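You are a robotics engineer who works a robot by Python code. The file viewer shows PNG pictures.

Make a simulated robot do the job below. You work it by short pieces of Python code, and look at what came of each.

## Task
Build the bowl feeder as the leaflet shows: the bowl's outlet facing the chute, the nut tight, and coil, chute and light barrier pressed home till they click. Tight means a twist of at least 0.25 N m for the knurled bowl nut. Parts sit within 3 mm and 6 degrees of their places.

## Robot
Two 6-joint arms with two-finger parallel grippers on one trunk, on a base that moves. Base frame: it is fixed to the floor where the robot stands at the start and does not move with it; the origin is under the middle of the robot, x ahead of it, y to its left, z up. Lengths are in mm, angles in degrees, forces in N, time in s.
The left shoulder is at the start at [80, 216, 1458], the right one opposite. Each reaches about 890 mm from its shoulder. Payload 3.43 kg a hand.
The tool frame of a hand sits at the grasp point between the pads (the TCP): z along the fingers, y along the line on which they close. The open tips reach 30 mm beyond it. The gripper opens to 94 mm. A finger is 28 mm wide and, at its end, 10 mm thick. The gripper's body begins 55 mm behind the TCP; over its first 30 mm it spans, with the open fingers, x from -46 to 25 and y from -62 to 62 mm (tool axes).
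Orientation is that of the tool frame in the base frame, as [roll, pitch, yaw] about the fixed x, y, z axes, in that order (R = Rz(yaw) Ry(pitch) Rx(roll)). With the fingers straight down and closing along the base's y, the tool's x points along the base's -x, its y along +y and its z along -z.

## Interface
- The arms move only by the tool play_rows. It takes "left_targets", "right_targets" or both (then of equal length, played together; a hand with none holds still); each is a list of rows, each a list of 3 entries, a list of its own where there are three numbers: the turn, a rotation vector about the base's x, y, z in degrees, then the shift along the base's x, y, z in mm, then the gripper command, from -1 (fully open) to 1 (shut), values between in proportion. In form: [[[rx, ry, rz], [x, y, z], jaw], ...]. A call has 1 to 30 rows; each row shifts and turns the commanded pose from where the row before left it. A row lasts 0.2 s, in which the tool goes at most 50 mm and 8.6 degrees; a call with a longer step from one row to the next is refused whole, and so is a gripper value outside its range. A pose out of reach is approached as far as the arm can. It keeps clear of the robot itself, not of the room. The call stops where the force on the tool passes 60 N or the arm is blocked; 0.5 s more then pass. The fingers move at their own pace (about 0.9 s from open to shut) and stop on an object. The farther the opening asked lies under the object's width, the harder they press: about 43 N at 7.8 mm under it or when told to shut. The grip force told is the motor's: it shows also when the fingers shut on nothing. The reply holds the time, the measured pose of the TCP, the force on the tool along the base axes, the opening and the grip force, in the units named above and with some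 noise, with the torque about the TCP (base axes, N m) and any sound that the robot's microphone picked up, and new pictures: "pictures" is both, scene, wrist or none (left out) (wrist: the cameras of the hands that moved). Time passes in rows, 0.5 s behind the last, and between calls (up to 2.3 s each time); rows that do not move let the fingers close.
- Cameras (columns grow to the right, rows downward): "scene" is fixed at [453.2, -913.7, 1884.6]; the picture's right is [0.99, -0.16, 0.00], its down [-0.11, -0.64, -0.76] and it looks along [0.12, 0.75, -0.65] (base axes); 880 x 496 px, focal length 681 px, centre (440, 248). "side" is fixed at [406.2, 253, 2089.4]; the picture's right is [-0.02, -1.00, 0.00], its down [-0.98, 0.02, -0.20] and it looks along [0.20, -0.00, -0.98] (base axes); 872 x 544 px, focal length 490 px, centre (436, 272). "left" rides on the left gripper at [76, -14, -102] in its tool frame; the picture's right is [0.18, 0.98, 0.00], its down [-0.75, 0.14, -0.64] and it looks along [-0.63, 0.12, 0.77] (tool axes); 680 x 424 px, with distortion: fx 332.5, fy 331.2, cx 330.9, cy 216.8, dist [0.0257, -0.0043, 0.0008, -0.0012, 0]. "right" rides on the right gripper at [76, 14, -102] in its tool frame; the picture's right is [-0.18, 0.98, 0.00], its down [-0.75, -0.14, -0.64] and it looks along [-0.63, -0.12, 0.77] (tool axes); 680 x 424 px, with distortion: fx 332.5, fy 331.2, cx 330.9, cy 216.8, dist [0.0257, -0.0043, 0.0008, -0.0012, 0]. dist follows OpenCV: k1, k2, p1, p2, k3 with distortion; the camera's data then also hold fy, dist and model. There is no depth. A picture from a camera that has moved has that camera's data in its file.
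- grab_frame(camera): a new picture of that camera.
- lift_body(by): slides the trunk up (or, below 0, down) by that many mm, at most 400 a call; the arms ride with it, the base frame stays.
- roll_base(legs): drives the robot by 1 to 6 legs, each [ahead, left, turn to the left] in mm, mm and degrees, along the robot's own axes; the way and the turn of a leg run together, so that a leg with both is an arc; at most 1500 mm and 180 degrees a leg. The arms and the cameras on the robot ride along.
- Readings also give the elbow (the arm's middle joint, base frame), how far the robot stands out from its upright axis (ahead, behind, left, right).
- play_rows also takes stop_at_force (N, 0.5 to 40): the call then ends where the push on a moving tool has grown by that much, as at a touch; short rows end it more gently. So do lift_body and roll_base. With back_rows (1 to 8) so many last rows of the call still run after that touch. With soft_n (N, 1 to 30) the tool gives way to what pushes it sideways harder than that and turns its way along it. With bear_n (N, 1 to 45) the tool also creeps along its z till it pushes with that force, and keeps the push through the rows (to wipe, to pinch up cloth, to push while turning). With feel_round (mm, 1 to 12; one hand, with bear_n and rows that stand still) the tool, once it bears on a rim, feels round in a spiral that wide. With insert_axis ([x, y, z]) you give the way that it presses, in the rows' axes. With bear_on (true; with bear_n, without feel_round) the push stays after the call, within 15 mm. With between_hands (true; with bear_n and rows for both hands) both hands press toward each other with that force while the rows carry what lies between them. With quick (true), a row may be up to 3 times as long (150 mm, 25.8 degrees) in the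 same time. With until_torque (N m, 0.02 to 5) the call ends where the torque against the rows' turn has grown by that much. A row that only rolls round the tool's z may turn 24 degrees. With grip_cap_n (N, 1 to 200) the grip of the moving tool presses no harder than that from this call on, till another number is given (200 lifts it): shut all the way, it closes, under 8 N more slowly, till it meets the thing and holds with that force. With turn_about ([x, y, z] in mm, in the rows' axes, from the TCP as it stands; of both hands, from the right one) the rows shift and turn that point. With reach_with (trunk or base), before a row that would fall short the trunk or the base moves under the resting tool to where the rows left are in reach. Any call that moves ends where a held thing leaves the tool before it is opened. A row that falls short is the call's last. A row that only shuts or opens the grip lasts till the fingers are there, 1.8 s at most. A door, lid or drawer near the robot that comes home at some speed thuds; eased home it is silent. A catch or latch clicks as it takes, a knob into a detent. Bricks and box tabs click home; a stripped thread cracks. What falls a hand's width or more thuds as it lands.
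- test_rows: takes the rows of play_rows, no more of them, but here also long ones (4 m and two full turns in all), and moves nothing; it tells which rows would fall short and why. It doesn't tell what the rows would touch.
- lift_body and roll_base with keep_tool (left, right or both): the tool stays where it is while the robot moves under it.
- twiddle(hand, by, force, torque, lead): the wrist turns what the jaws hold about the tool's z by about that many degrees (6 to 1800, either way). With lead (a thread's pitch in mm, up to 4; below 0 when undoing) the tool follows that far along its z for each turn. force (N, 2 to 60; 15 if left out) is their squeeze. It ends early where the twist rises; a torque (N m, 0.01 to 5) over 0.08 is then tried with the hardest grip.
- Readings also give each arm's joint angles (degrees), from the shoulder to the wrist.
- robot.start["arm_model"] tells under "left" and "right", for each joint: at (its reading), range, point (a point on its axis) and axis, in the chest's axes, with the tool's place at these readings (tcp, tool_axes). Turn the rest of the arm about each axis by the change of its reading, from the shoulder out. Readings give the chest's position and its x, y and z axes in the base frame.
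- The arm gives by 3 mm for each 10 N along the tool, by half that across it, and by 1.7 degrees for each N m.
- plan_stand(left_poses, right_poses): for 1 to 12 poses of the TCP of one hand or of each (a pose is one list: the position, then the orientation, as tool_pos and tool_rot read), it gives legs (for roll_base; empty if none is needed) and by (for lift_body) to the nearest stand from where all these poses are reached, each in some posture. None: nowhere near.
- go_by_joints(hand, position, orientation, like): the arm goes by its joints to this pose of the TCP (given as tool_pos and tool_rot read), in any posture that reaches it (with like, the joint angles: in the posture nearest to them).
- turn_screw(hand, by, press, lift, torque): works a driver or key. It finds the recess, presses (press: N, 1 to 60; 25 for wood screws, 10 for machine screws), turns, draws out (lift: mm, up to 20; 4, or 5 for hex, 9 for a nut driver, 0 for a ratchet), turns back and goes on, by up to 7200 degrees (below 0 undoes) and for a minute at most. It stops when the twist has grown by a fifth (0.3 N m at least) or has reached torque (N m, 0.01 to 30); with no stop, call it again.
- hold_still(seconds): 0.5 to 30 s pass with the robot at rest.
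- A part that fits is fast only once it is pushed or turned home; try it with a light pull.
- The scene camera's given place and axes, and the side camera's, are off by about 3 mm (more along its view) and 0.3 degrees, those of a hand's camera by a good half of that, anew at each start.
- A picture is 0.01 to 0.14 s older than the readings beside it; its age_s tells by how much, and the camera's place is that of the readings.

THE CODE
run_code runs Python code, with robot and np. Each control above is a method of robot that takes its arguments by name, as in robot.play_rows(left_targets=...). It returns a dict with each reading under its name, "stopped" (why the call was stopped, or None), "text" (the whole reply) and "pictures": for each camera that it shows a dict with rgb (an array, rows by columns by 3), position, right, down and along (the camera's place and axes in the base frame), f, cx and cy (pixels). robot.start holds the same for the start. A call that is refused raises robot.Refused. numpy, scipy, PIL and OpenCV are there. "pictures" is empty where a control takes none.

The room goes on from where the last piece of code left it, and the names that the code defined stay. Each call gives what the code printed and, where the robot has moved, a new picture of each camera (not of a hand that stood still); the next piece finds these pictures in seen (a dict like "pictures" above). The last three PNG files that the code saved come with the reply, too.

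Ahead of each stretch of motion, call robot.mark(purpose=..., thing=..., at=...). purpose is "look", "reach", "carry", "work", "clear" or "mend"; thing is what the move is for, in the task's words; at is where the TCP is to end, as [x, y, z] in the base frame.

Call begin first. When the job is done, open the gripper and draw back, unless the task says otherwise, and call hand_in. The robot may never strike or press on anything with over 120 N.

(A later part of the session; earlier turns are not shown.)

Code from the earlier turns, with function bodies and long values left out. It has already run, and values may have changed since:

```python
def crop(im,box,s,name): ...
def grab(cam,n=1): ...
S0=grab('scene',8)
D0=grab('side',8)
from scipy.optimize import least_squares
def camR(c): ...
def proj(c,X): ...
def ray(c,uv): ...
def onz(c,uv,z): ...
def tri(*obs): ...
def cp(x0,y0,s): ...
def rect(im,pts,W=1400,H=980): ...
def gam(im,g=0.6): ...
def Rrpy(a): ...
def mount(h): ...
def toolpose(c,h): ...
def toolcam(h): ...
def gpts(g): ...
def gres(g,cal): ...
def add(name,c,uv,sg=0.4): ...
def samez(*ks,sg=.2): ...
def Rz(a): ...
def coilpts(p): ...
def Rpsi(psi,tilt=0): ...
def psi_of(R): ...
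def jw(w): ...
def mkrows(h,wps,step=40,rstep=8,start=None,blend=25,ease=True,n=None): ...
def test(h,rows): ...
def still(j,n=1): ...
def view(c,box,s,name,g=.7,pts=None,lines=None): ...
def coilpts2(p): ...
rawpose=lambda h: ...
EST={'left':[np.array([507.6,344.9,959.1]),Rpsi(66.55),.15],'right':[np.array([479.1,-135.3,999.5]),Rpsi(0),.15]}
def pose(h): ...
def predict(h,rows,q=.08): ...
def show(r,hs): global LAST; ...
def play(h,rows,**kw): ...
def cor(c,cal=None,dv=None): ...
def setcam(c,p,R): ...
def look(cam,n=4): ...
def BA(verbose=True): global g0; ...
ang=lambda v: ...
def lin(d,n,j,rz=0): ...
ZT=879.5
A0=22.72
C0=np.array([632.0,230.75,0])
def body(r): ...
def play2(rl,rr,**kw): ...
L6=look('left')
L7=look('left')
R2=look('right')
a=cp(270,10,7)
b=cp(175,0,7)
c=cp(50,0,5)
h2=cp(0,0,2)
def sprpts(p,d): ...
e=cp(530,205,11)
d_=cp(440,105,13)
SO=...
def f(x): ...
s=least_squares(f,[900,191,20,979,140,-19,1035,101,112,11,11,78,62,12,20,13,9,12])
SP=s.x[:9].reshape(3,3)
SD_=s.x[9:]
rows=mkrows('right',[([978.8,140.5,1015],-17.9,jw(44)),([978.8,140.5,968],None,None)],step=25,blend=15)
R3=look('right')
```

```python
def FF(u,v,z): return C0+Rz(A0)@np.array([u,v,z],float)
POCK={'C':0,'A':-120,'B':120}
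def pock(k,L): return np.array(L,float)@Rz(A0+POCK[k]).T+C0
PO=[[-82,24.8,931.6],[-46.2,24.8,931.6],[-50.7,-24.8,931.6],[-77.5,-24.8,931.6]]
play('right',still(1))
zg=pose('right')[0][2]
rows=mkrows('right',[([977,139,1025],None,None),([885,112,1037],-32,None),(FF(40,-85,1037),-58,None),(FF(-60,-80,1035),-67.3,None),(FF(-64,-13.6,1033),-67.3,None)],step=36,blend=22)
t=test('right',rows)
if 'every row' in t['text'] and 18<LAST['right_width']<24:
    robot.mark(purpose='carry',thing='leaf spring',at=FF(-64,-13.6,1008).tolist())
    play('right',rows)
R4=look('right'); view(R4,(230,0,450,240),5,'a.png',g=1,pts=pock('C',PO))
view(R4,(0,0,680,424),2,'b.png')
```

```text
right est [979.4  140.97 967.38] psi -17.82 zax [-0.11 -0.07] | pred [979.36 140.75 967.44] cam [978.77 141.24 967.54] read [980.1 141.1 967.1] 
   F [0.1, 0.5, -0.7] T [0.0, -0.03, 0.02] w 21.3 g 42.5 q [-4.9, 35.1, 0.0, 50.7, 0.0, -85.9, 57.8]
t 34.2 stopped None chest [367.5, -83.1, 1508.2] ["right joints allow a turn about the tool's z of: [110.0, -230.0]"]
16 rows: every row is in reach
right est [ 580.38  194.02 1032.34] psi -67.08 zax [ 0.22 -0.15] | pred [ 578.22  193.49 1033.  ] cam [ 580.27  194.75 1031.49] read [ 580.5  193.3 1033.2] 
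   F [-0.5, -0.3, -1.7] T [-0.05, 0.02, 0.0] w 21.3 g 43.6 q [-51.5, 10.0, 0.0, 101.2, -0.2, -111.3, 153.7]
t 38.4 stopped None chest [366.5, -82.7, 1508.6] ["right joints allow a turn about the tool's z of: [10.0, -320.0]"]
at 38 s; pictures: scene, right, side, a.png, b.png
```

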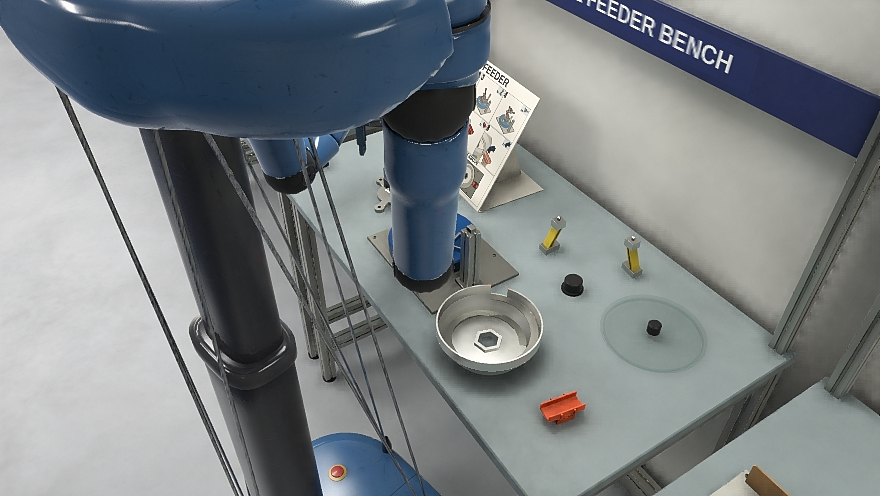

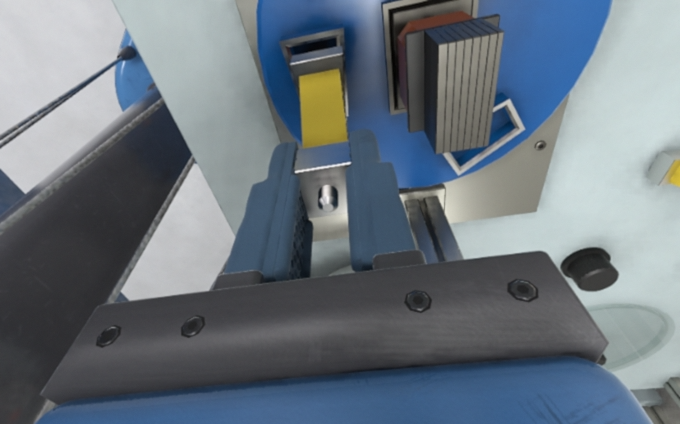

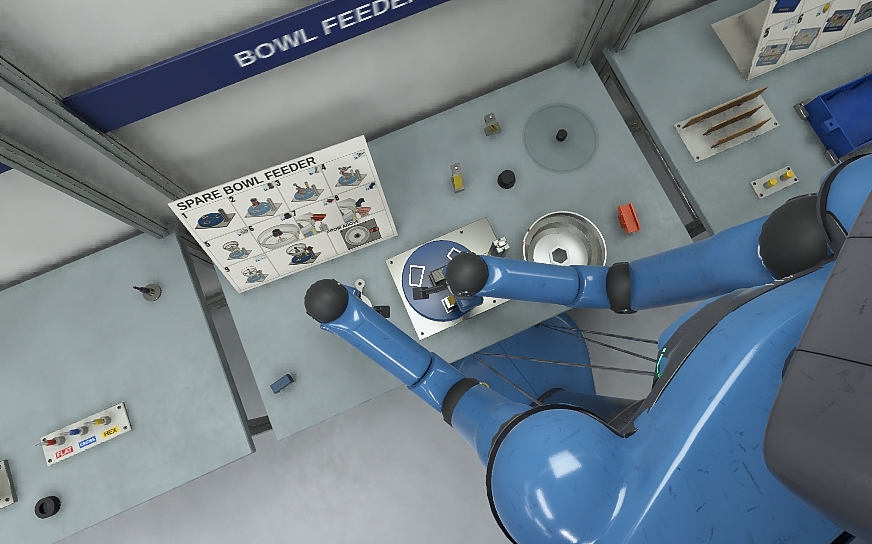

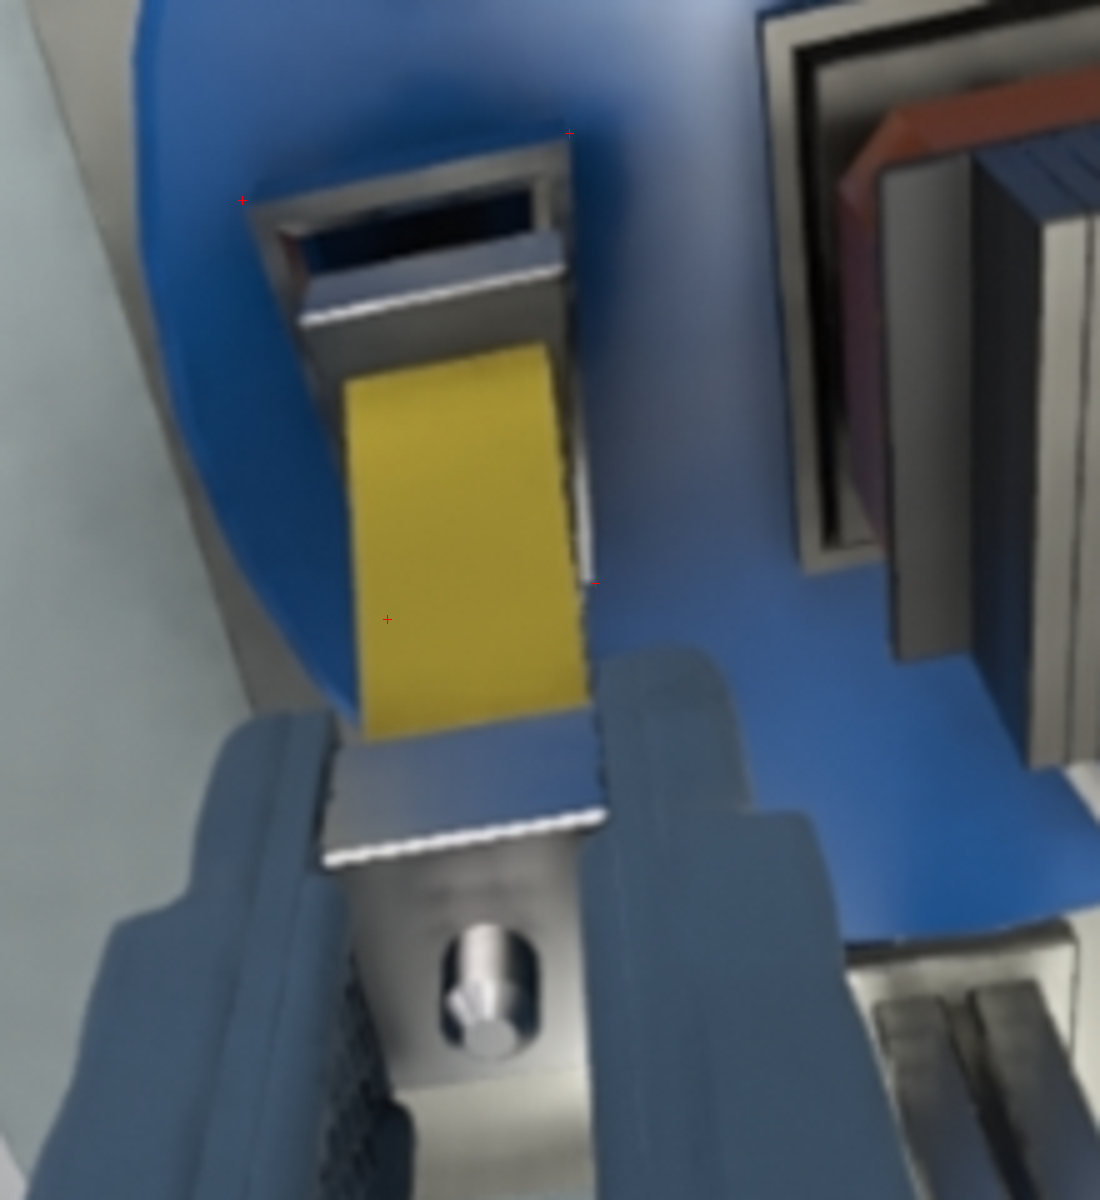

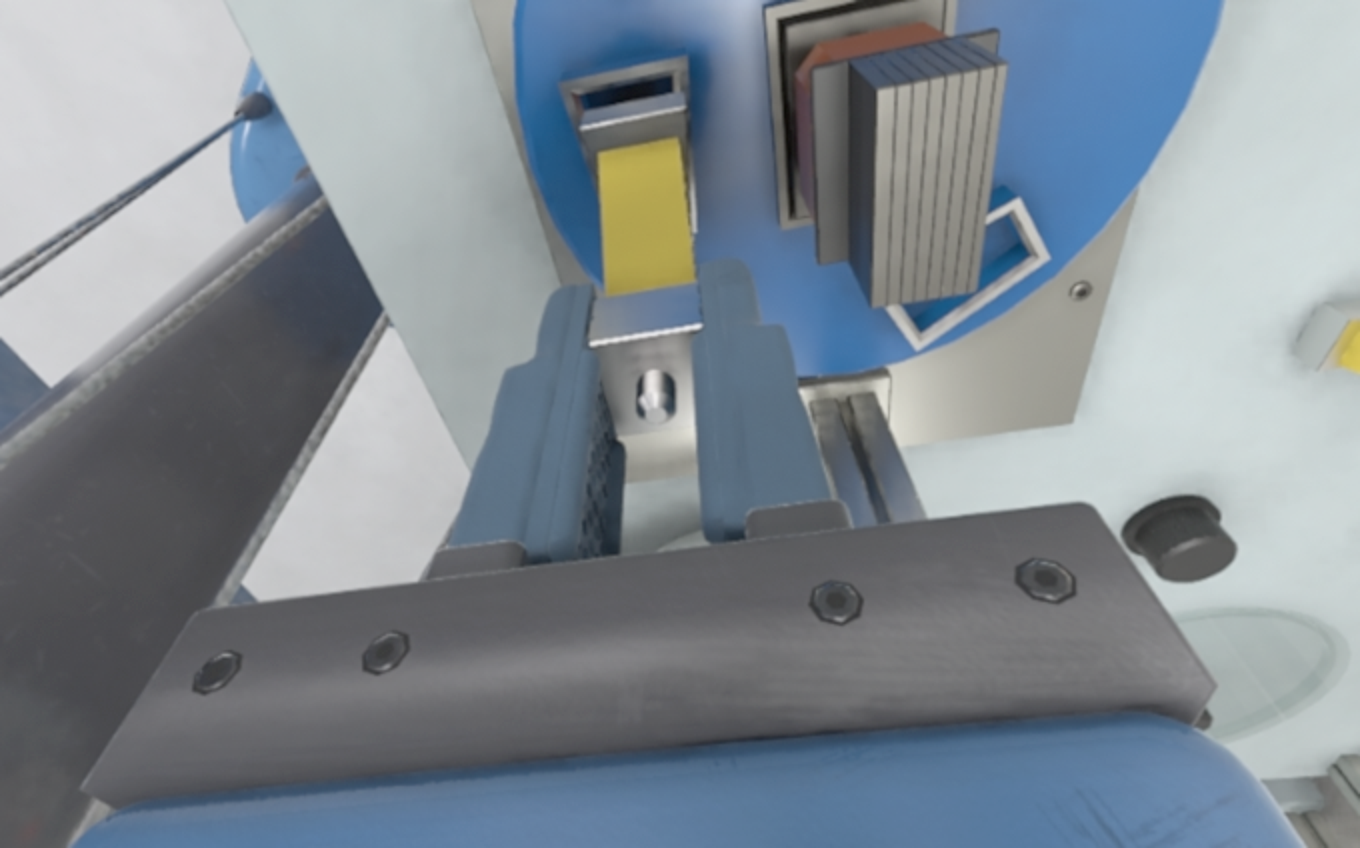

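```python
a=cp(230,0,5)
def loc(k,X): return (np.asarray(X)-C0)@Rz(A0+POCK[k])
def edge(c,k,p1,p2,z,name):
    A,B=loc(k,onz(cor(c),p1,z)),loc(k,onz(cor(c),p2,z)); print(name,'mid',(A+B)/2,'len %.1f ang %.1f'%(np.linalg.norm(B-A),ang(B-A))); return (A+B)/2
zb=pose('right')[0][2]-(zg-ZT)
edge(R4,'C',a(247,208),a(572,140),931.6,'pocket outer'); edge(R4,'C',a(280,228),a(548,176),931.6,'pocket inner')
edge(R4,'C',a(299,322),a(565,266),zb+15,'foot top'); edge(R4,'C',a(313,281),a(560,229),zb,'foot bottom'); edge(R4,'C',a(322,862),a(607,815),zb+79.3,'head top')
edge(R4,'C',a(760,20),a(805,574),927.2,'coil seat side')
print(loc('C',pose('right')[0]),loc('C',onz(cor(R4),a(594,582),931.6)))
```

```text
pocket outer mid [-63.88  24.08 931.6 ] len 35.7 ang 0.2
pocket inner mid [-63.91  21.36 931.6 ] len 29.7 ang -0.5
foot top mid [-61.61  18.99 959.47] len 26.3 ang 0.7
foot bottom mid [-61.61  18.79 944.47] len 26.1 ang 0.5
head top mid [ -61.82   -2.8  1023.77] len 22.0 ang 0.4
coil seat side mid [-24.67   0.09 927.2 ] len 60.9 ang -89.2
[ -61.8   -13.94 1032.34] [-50.86 -24.59 931.6 ]
at 38 s; pictures: none, as the robot has not moved
```

```python
d=Rz(A0)@np.array([-2.3,.85,-7])
r=play('right',lin(d,2,1,-.4)+lin([0,0,-21],6,1),stop_at_force=9)
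R5=look('right'); view(R5,(230,0,450,240),5,'a.png',g=1,pts=pock('C',PO))
```

```text
right est [ 578.17  193.44 1007.61] psi -67.63 zax [0.22 0.04] | pred [ 577.93  193.92 1004.34] cam [ 577.95  193.77 1007.53] read [ 578.4  193.1 1007.7] 
   F [-0.4, -1.8, 5.7] T [0.03, 0.07, 0.04] w 21.3 g 43.1 q [-51.9, 8.9, 0.0, 97.9, -0.2, -106.8, 154.6]
t 40.3 stopped None chest [366.0, -84.9, 1508.6] ["right joints allow a turn about the tool's z of: [10.0, -320.0]"]
at 40 s; pictures: scene, right, side, a.png
```

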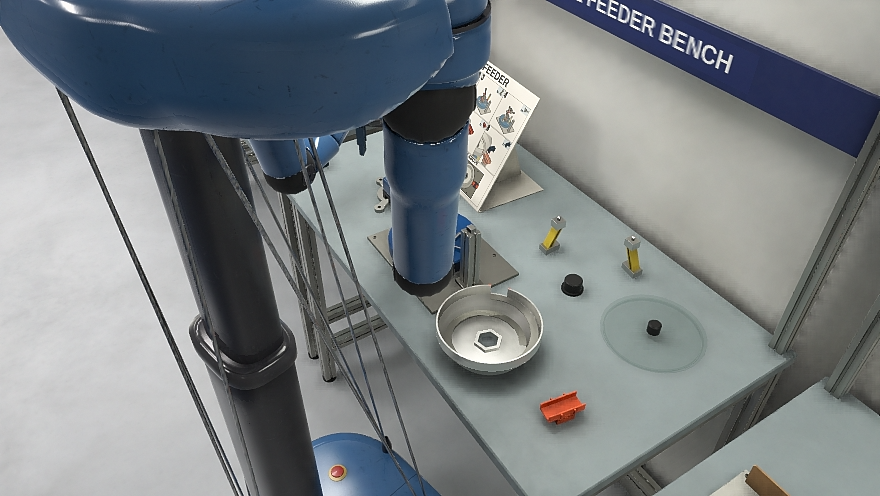

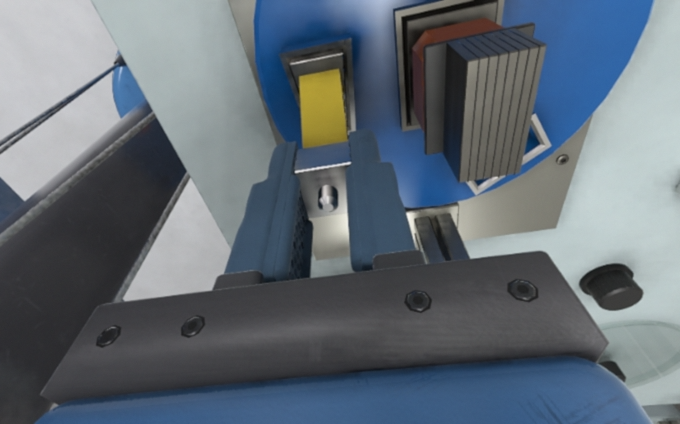

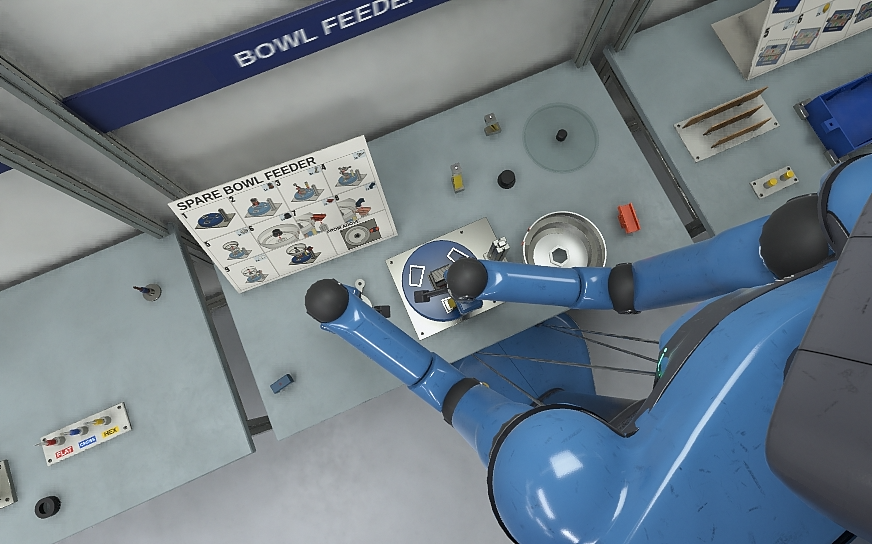

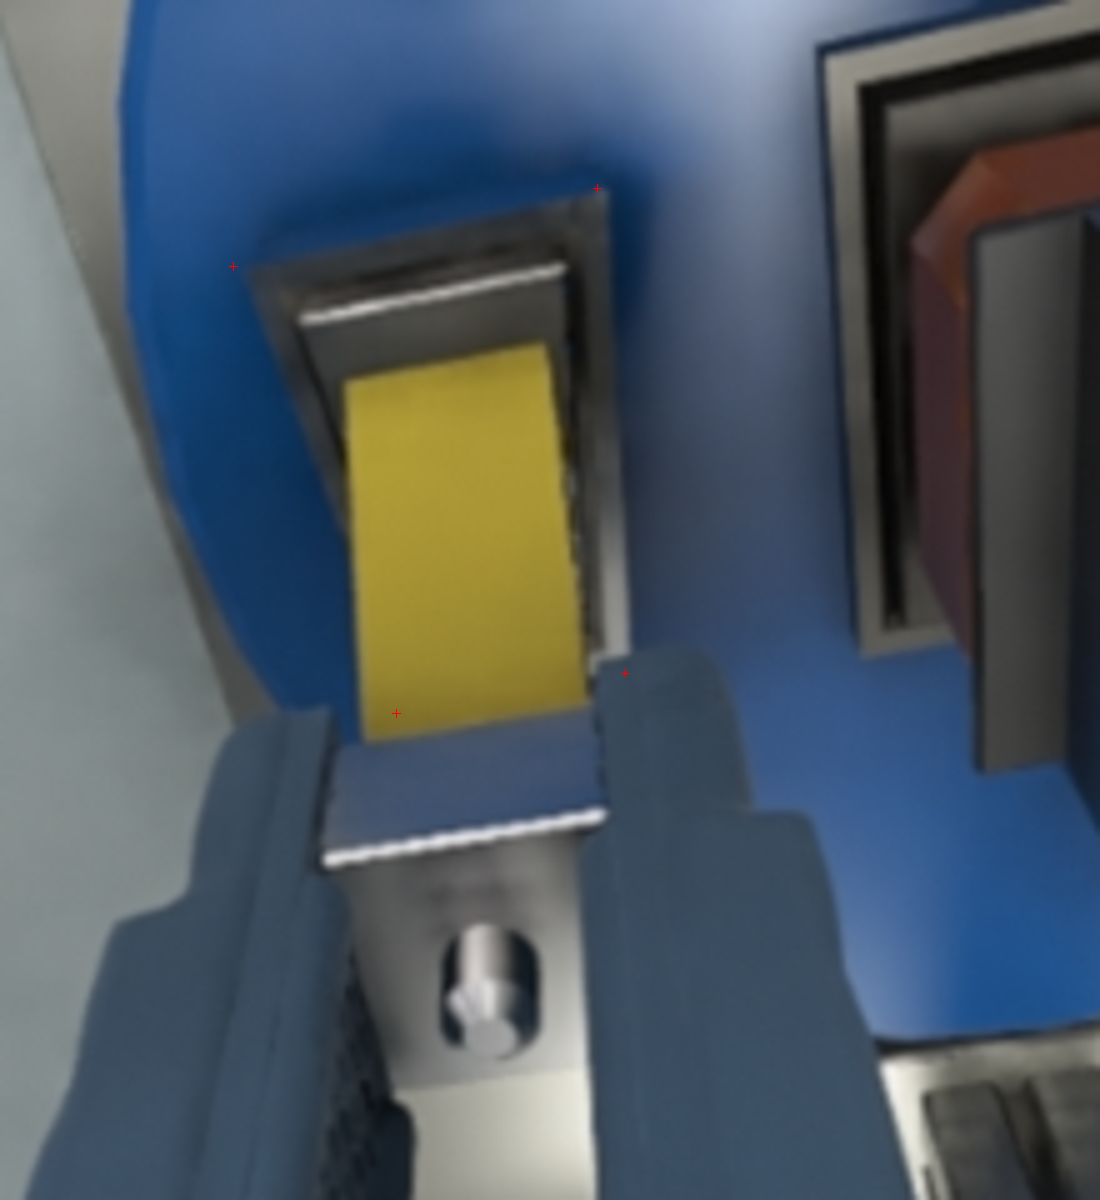

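```python
b=cp(175,0,7)
def pol(r,a,z): return np.array([r*np.cos(np.radians(a)),r*np.sin(np.radians(a)),z])
def spid(p):
    x,y,z,yaw,R,ha,r1,h1,r0,hs=p
    return np.array([pol(R,yaw+120*i,0) for i in range(3)]+[pol(r1,yaw+ha-60*i-60,h1) for i in range(6)]+[pol(r0,yaw+ha-120,0),pol(r0,yaw+ha-180,0),[0,0,hs]])+[x,y,z]
u7=np.array([b(*q) for q in[(218,650),(1122,1125),(1147,44),(672,582),(848,522),(990,655),(957,826),(793,872),(655,758),(862,465),(1010,605),(802,773)]])
s=least_squares(lambda p:np.r_[(proj(cor(L7),spid(p))-u7).ravel(),10*(p[2]-889.6)],[566,444,889.6,-7.3,65.4,19.4,19,12,21,28]); PS=s.x; print(PS,np.abs(s.fun).max())
EST['right'][0]=np.array([578,193.7,1004.4])
w=[(FF(-64,-16,1034),None,jw(38)),(FF(-50,-62,1036),None,None),(FF(60,-66,1040),None,None),([1035.2,101.5,1015],-68.8,jw(44)),([1035.2,101.5,968],None,None)]
rr=mkrows('right',w,step=36,blend=16); test('right',rr)
rl=mkrows('left',[([PS[0],PS[1],965],PS[3]+PS[5]+60,jw(60)),([PS[0],PS[1],925],None,None)],n=len(rr))
print(robot.test_rows(left_targets=rl,right_targets=rr)['text'])
pA=pock('A',[-64,-13.6,1033]); print(pA)
test('right',mkrows('right',[([760,240,1036],-30,None),(pA,-7.3,None)]))
```

```text
[565.81 443.97 889.6   -7.52  65.44  17.73  18.6   13.67  20.38  31.36] 0.29311529844366646
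17 rows: every row is in reach
every row is in reach
[ 626.62  295.96 1033.  ]
10 rows: every row is in reach
at 40 s; pictures: scene, side
```

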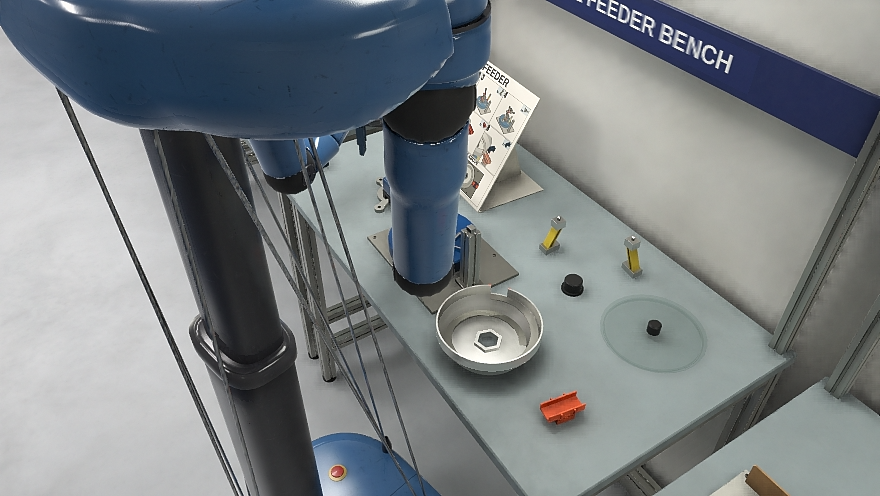

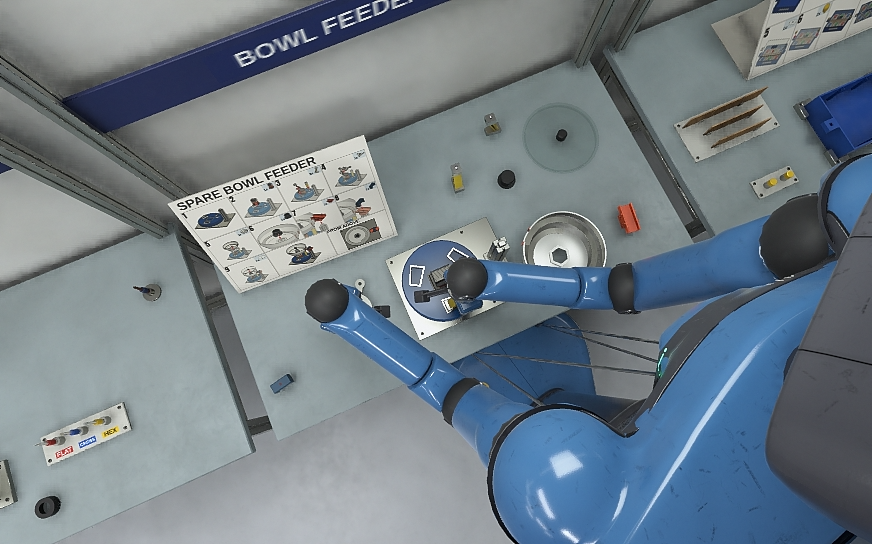

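```python
robot.mark(purpose='clear',thing='leaf spring',at=FF(-64,-16,1034).tolist())
play('right',lin([0,0,3],1,jw(36))+still(jw(36)))
rr=mkrows('right',w,step=32,blend=14)
rl=mkrows('left',[([PS[0],PS[1],965],70.2,jw(60)),([PS[0],PS[1],922],None,None)],n=len(rr))
robot.mark(purpose='reach',thing='leaf spring',at=[1035,101.5,968])
play2(rl,rr)
R6=look('right'); view(R6,(230,30,450,250),5,'a.png',g=1,pts=sprpts([*SP[2],ZT],SD_))
L8=look('left'); view(L8,(140,0,520,290),3.6,'b.png',g=1,pts=spid(PS))
```

```text
right est [ 577.87  193.54 1007.42] psi -67.59 zax [0.18 0.02] | pred [ 578.   193.7 1007.4] cam [ 577.36  193.19 1007.98] read [ 578.2  193.7 1006.9] 
   F [-0.7, -0.6, -0.5] T [0.01, 0.0, 0.0] w 36.2 g 0.0 q [-51.9, 8.9, 0.0, 98.1, -0.1, -106.9, 154.5]
t 41.0 stopped None chest [365.9, -83.6, 1507.5] ["right joints allow a turn about the tool's z of: [10.0, -320.0]"]
left est [568.1  444.92 921.06] psi 70.28 zax [-0.13  0.03] | pred [565.81 443.97 922.  ] cam [568.   444.84 920.62] read [568.2 445.  921.5] 
   F [0.0, -0.1, 0.1] T [-0.01, 0.01, 0.03] w 60.5 g 0.1 q [14.5, 7.2, 0.0, 84.7, -0.1, -91.9, 20.6]
right est [1035.67  101.21  968.71] psi -68.84 zax [-0.02 -0.05] | pred [1035.2  101.5  968. ] cam [1036.77  101.51  968.65] read [1035.4  100.4  970. ] 
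   F [0.0, -0.5, 0.4] T [-0.04, -0.01, -0.01] w 42.6 g 0.0 q [1.8, 41.2, 0.0, 40.1, 0.0, -81.3, 102.1]
t 45.2 stopped None chest [366.0, -83.3, 1507.5] ["left joints allow a turn about the tool's z of: [190.0, -150.0]", "right joints allow a turn about the tool's z of: [70.0, -270.0]"]
at 45 s; pictures: scene, right, left, side, a.png, b.png
```

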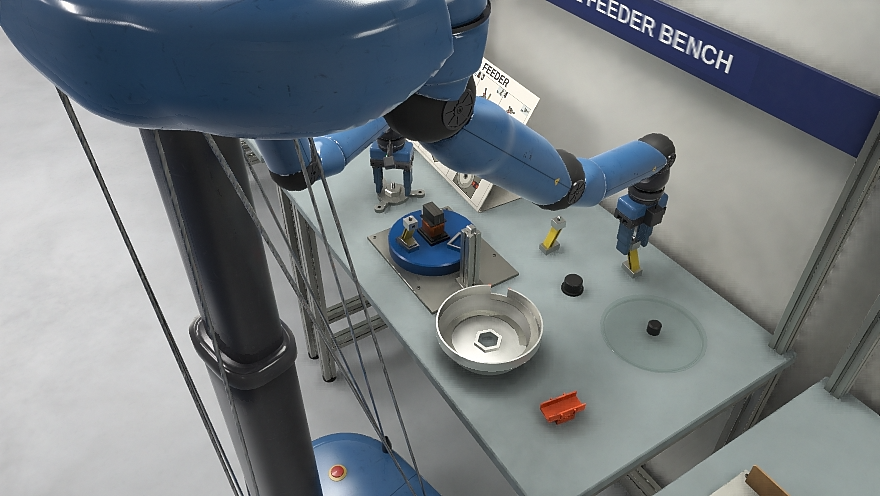

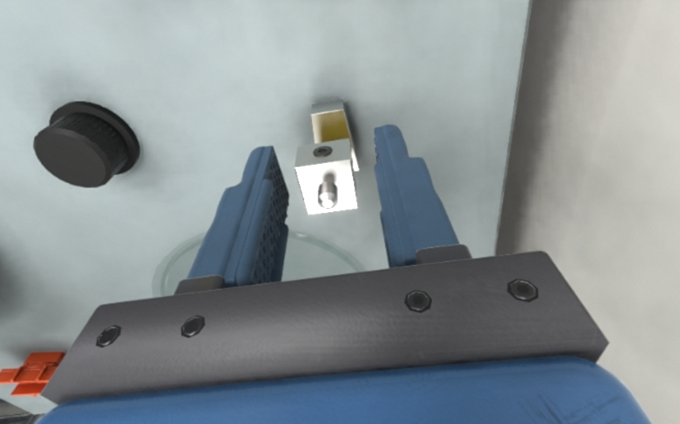

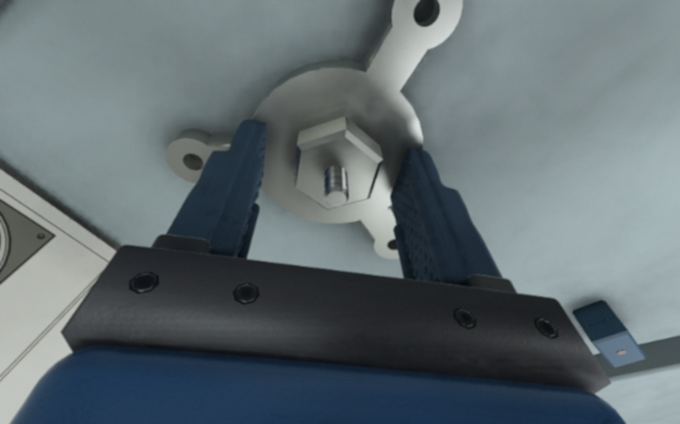

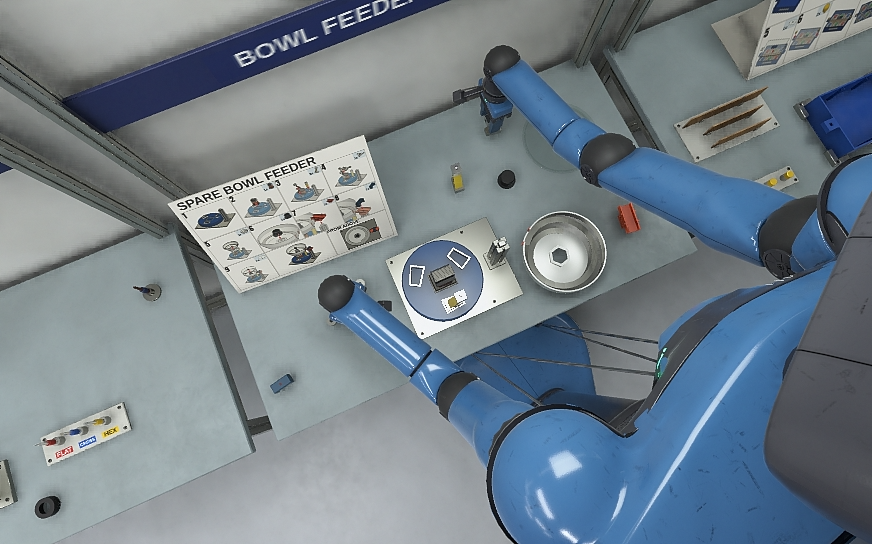

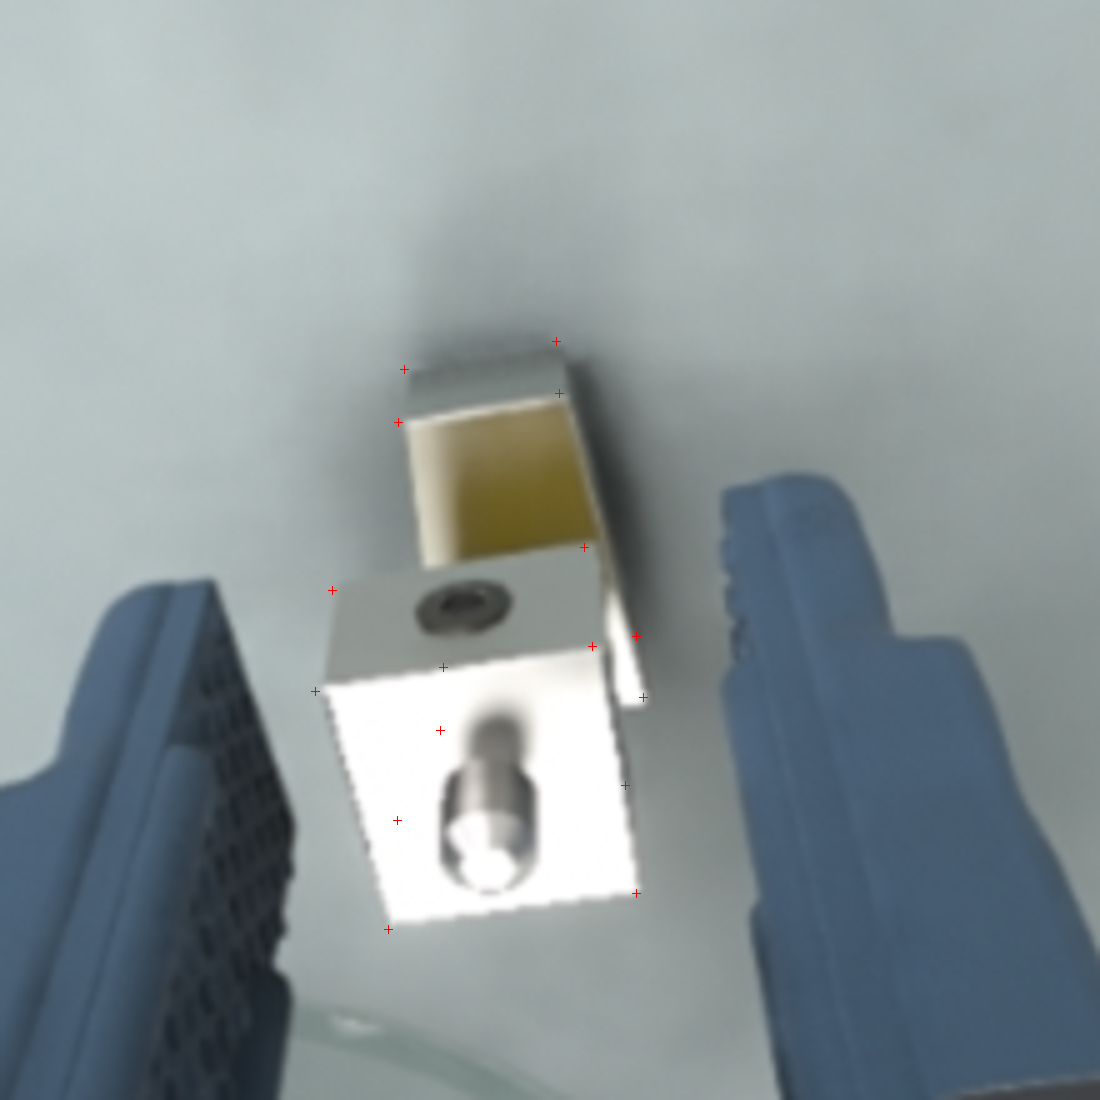

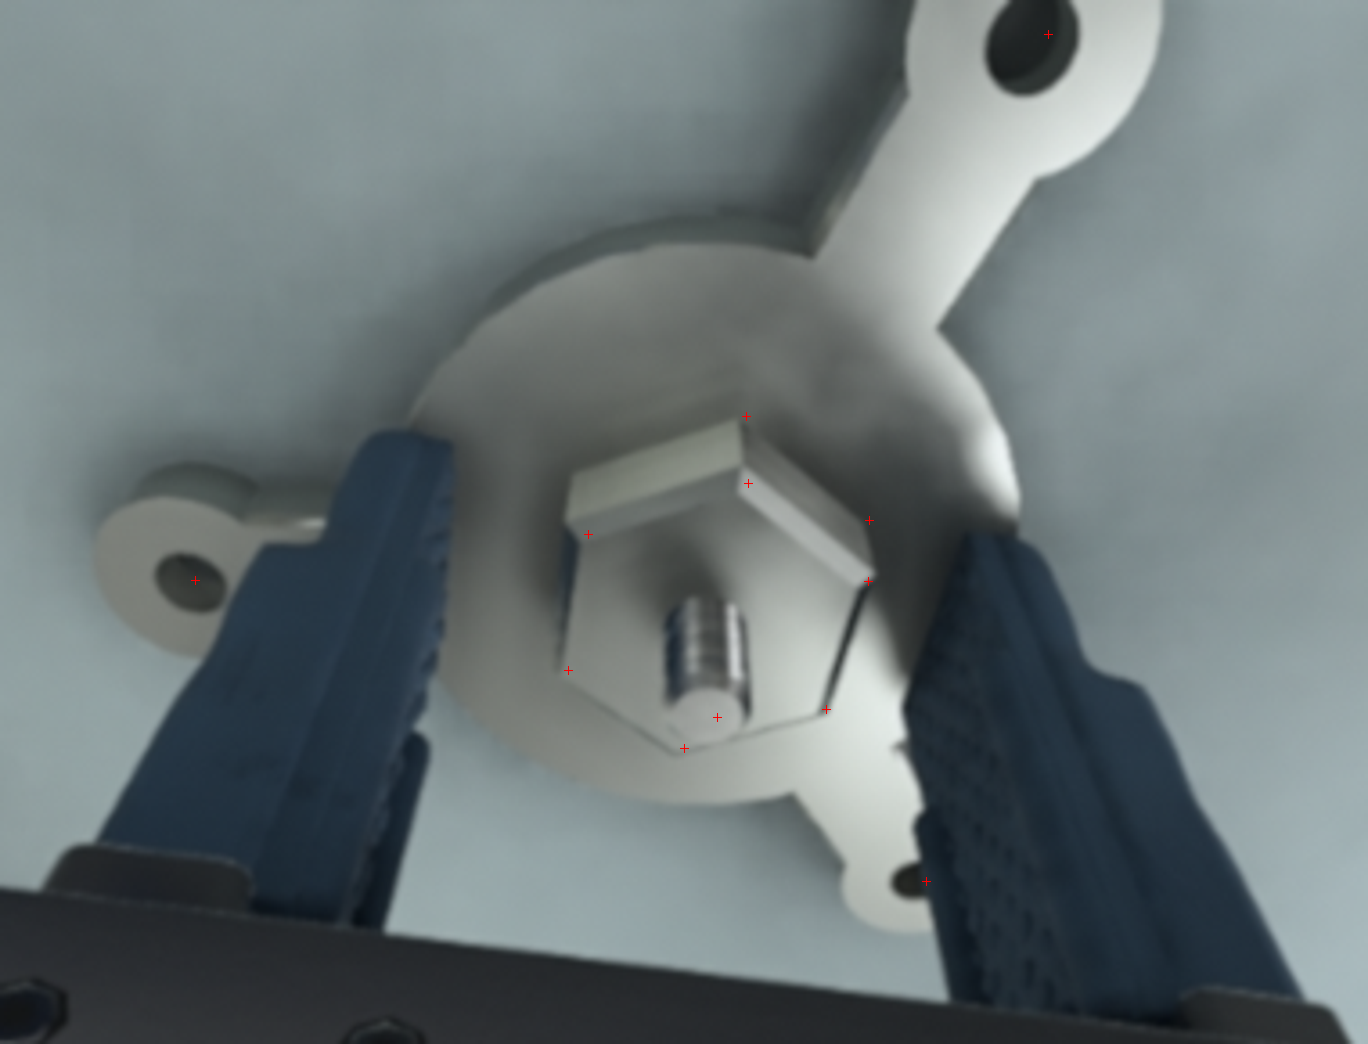

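```python
play2(still(1),still(1))
zg=pose('right')[0][2]; zsp=pose('left')[0][2]
L9=look('left')
rr=mkrows('right',[([1032,103,1020],None,None),([985,128,1074],-60,None),([865,205,1074],-36,None),([735,280,1042],-12,None),(pock('A',[-64,-13.6,1034]),-7.3,None)],step=36,blend=22)
rl=mkrows('left',[([566,446,960],None,None),([495,540,1030],52.5,None)],n=10); rl+=still(1,len(rr)-10)
t=robot.test_rows(left_targets=rl,right_targets=rr); print(t['text'])
if 'every row' in t['text'] and 18<LAST['right_width']<24 and 32<LAST['left_width']<38:
    robot.mark(purpose='carry',thing='leaf spring',at=pock('A',[-64,-13.6,1009]).tolist())
    play2(rl,rr)
R7=look('right'); view(R7,(230,30,450,250),5,'a.png',g=.8,pts=pock('A',PO))
view(R7,(0,0,680,424),2,'b.png')
L10=look('left'); view(L10,(0,0,680,424),2,'c.png',g=.8)
```

```text
left est [568.02 444.63 921.8 ] psi 70.30 zax [-0.13  0.07] | pred [568.1  444.92 921.06] cam [567.53 444.09 922.58] read [568.4 444.8 922. ] 
   F [-0.4, 0.2, 1.8] T [-0.31, 0.2, 0.03] w 35.4 g 43.2 q [14.4, 7.3, 0.0, 84.7, -0.2, -92.0, 20.8]
right est [1036.1   101.12  969.14] psi -68.86 zax [-0.02 -0.06] | pred [1035.67  101.21  968.71] cam [1037.19  101.57  968.91] read [1035.8  100.5  970.2] 
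   F [-0.3, -0.9, 2.2] T [0.03, -0.01, -0.01] w 21.3 g 43.2 q [1.8, 41.3, 0.0, 39.8, 0.0, -81.2, 102.1]
t 46.4 stopped None chest [365.8, -83.8, 1507.5] ["left joints allow a turn about the tool's z of: [190.0, -150.0]", "right joints allow a turn about the tool's z of: [70.0, -270.0]"]
every row is in reach
left est [ 495.1   537.67 1028.73] psi 52.48 zax [0.13 0.15] | pred [ 495.  540. 1030.] cam [ 494.79  537.93 1029.16] read [ 495.4  537.4 1028.3] 
   F [0.0, 0.3, -2.8] T [0.0, 0.01, 0.0] w 35.4 g 42.4 q [29.8, 14.7, 0.0, 94.1, 0.0, -108.6, -12.4]
right est [ 626.17  295.28 1034.14] psi -7.42 zax [-0.1   0.07] | pred [ 626.62  295.96 1034.  ] cam [ 625.78  295.48 1033.95] read [ 625.7  293.8 1034.6] 
   F [-0.6, -0.8, -1.5] T [-0.01, 0.0, -0.01] w 21.3 g 42.8 q [-47.0, 26.7, 0.0, 77.0, 0.2, -103.6, 89.6]
t 50.6 stopped None chest [365.8, -81.8, 1507.6] ["left joints allow a turn about the tool's z of: [160.0, -180.0]", "right joints allow a turn about the tool's z of: [80.0, -260.0]"]
at 51 s; pictures: scene, right, left, side, a.png, b.png, c.png
```

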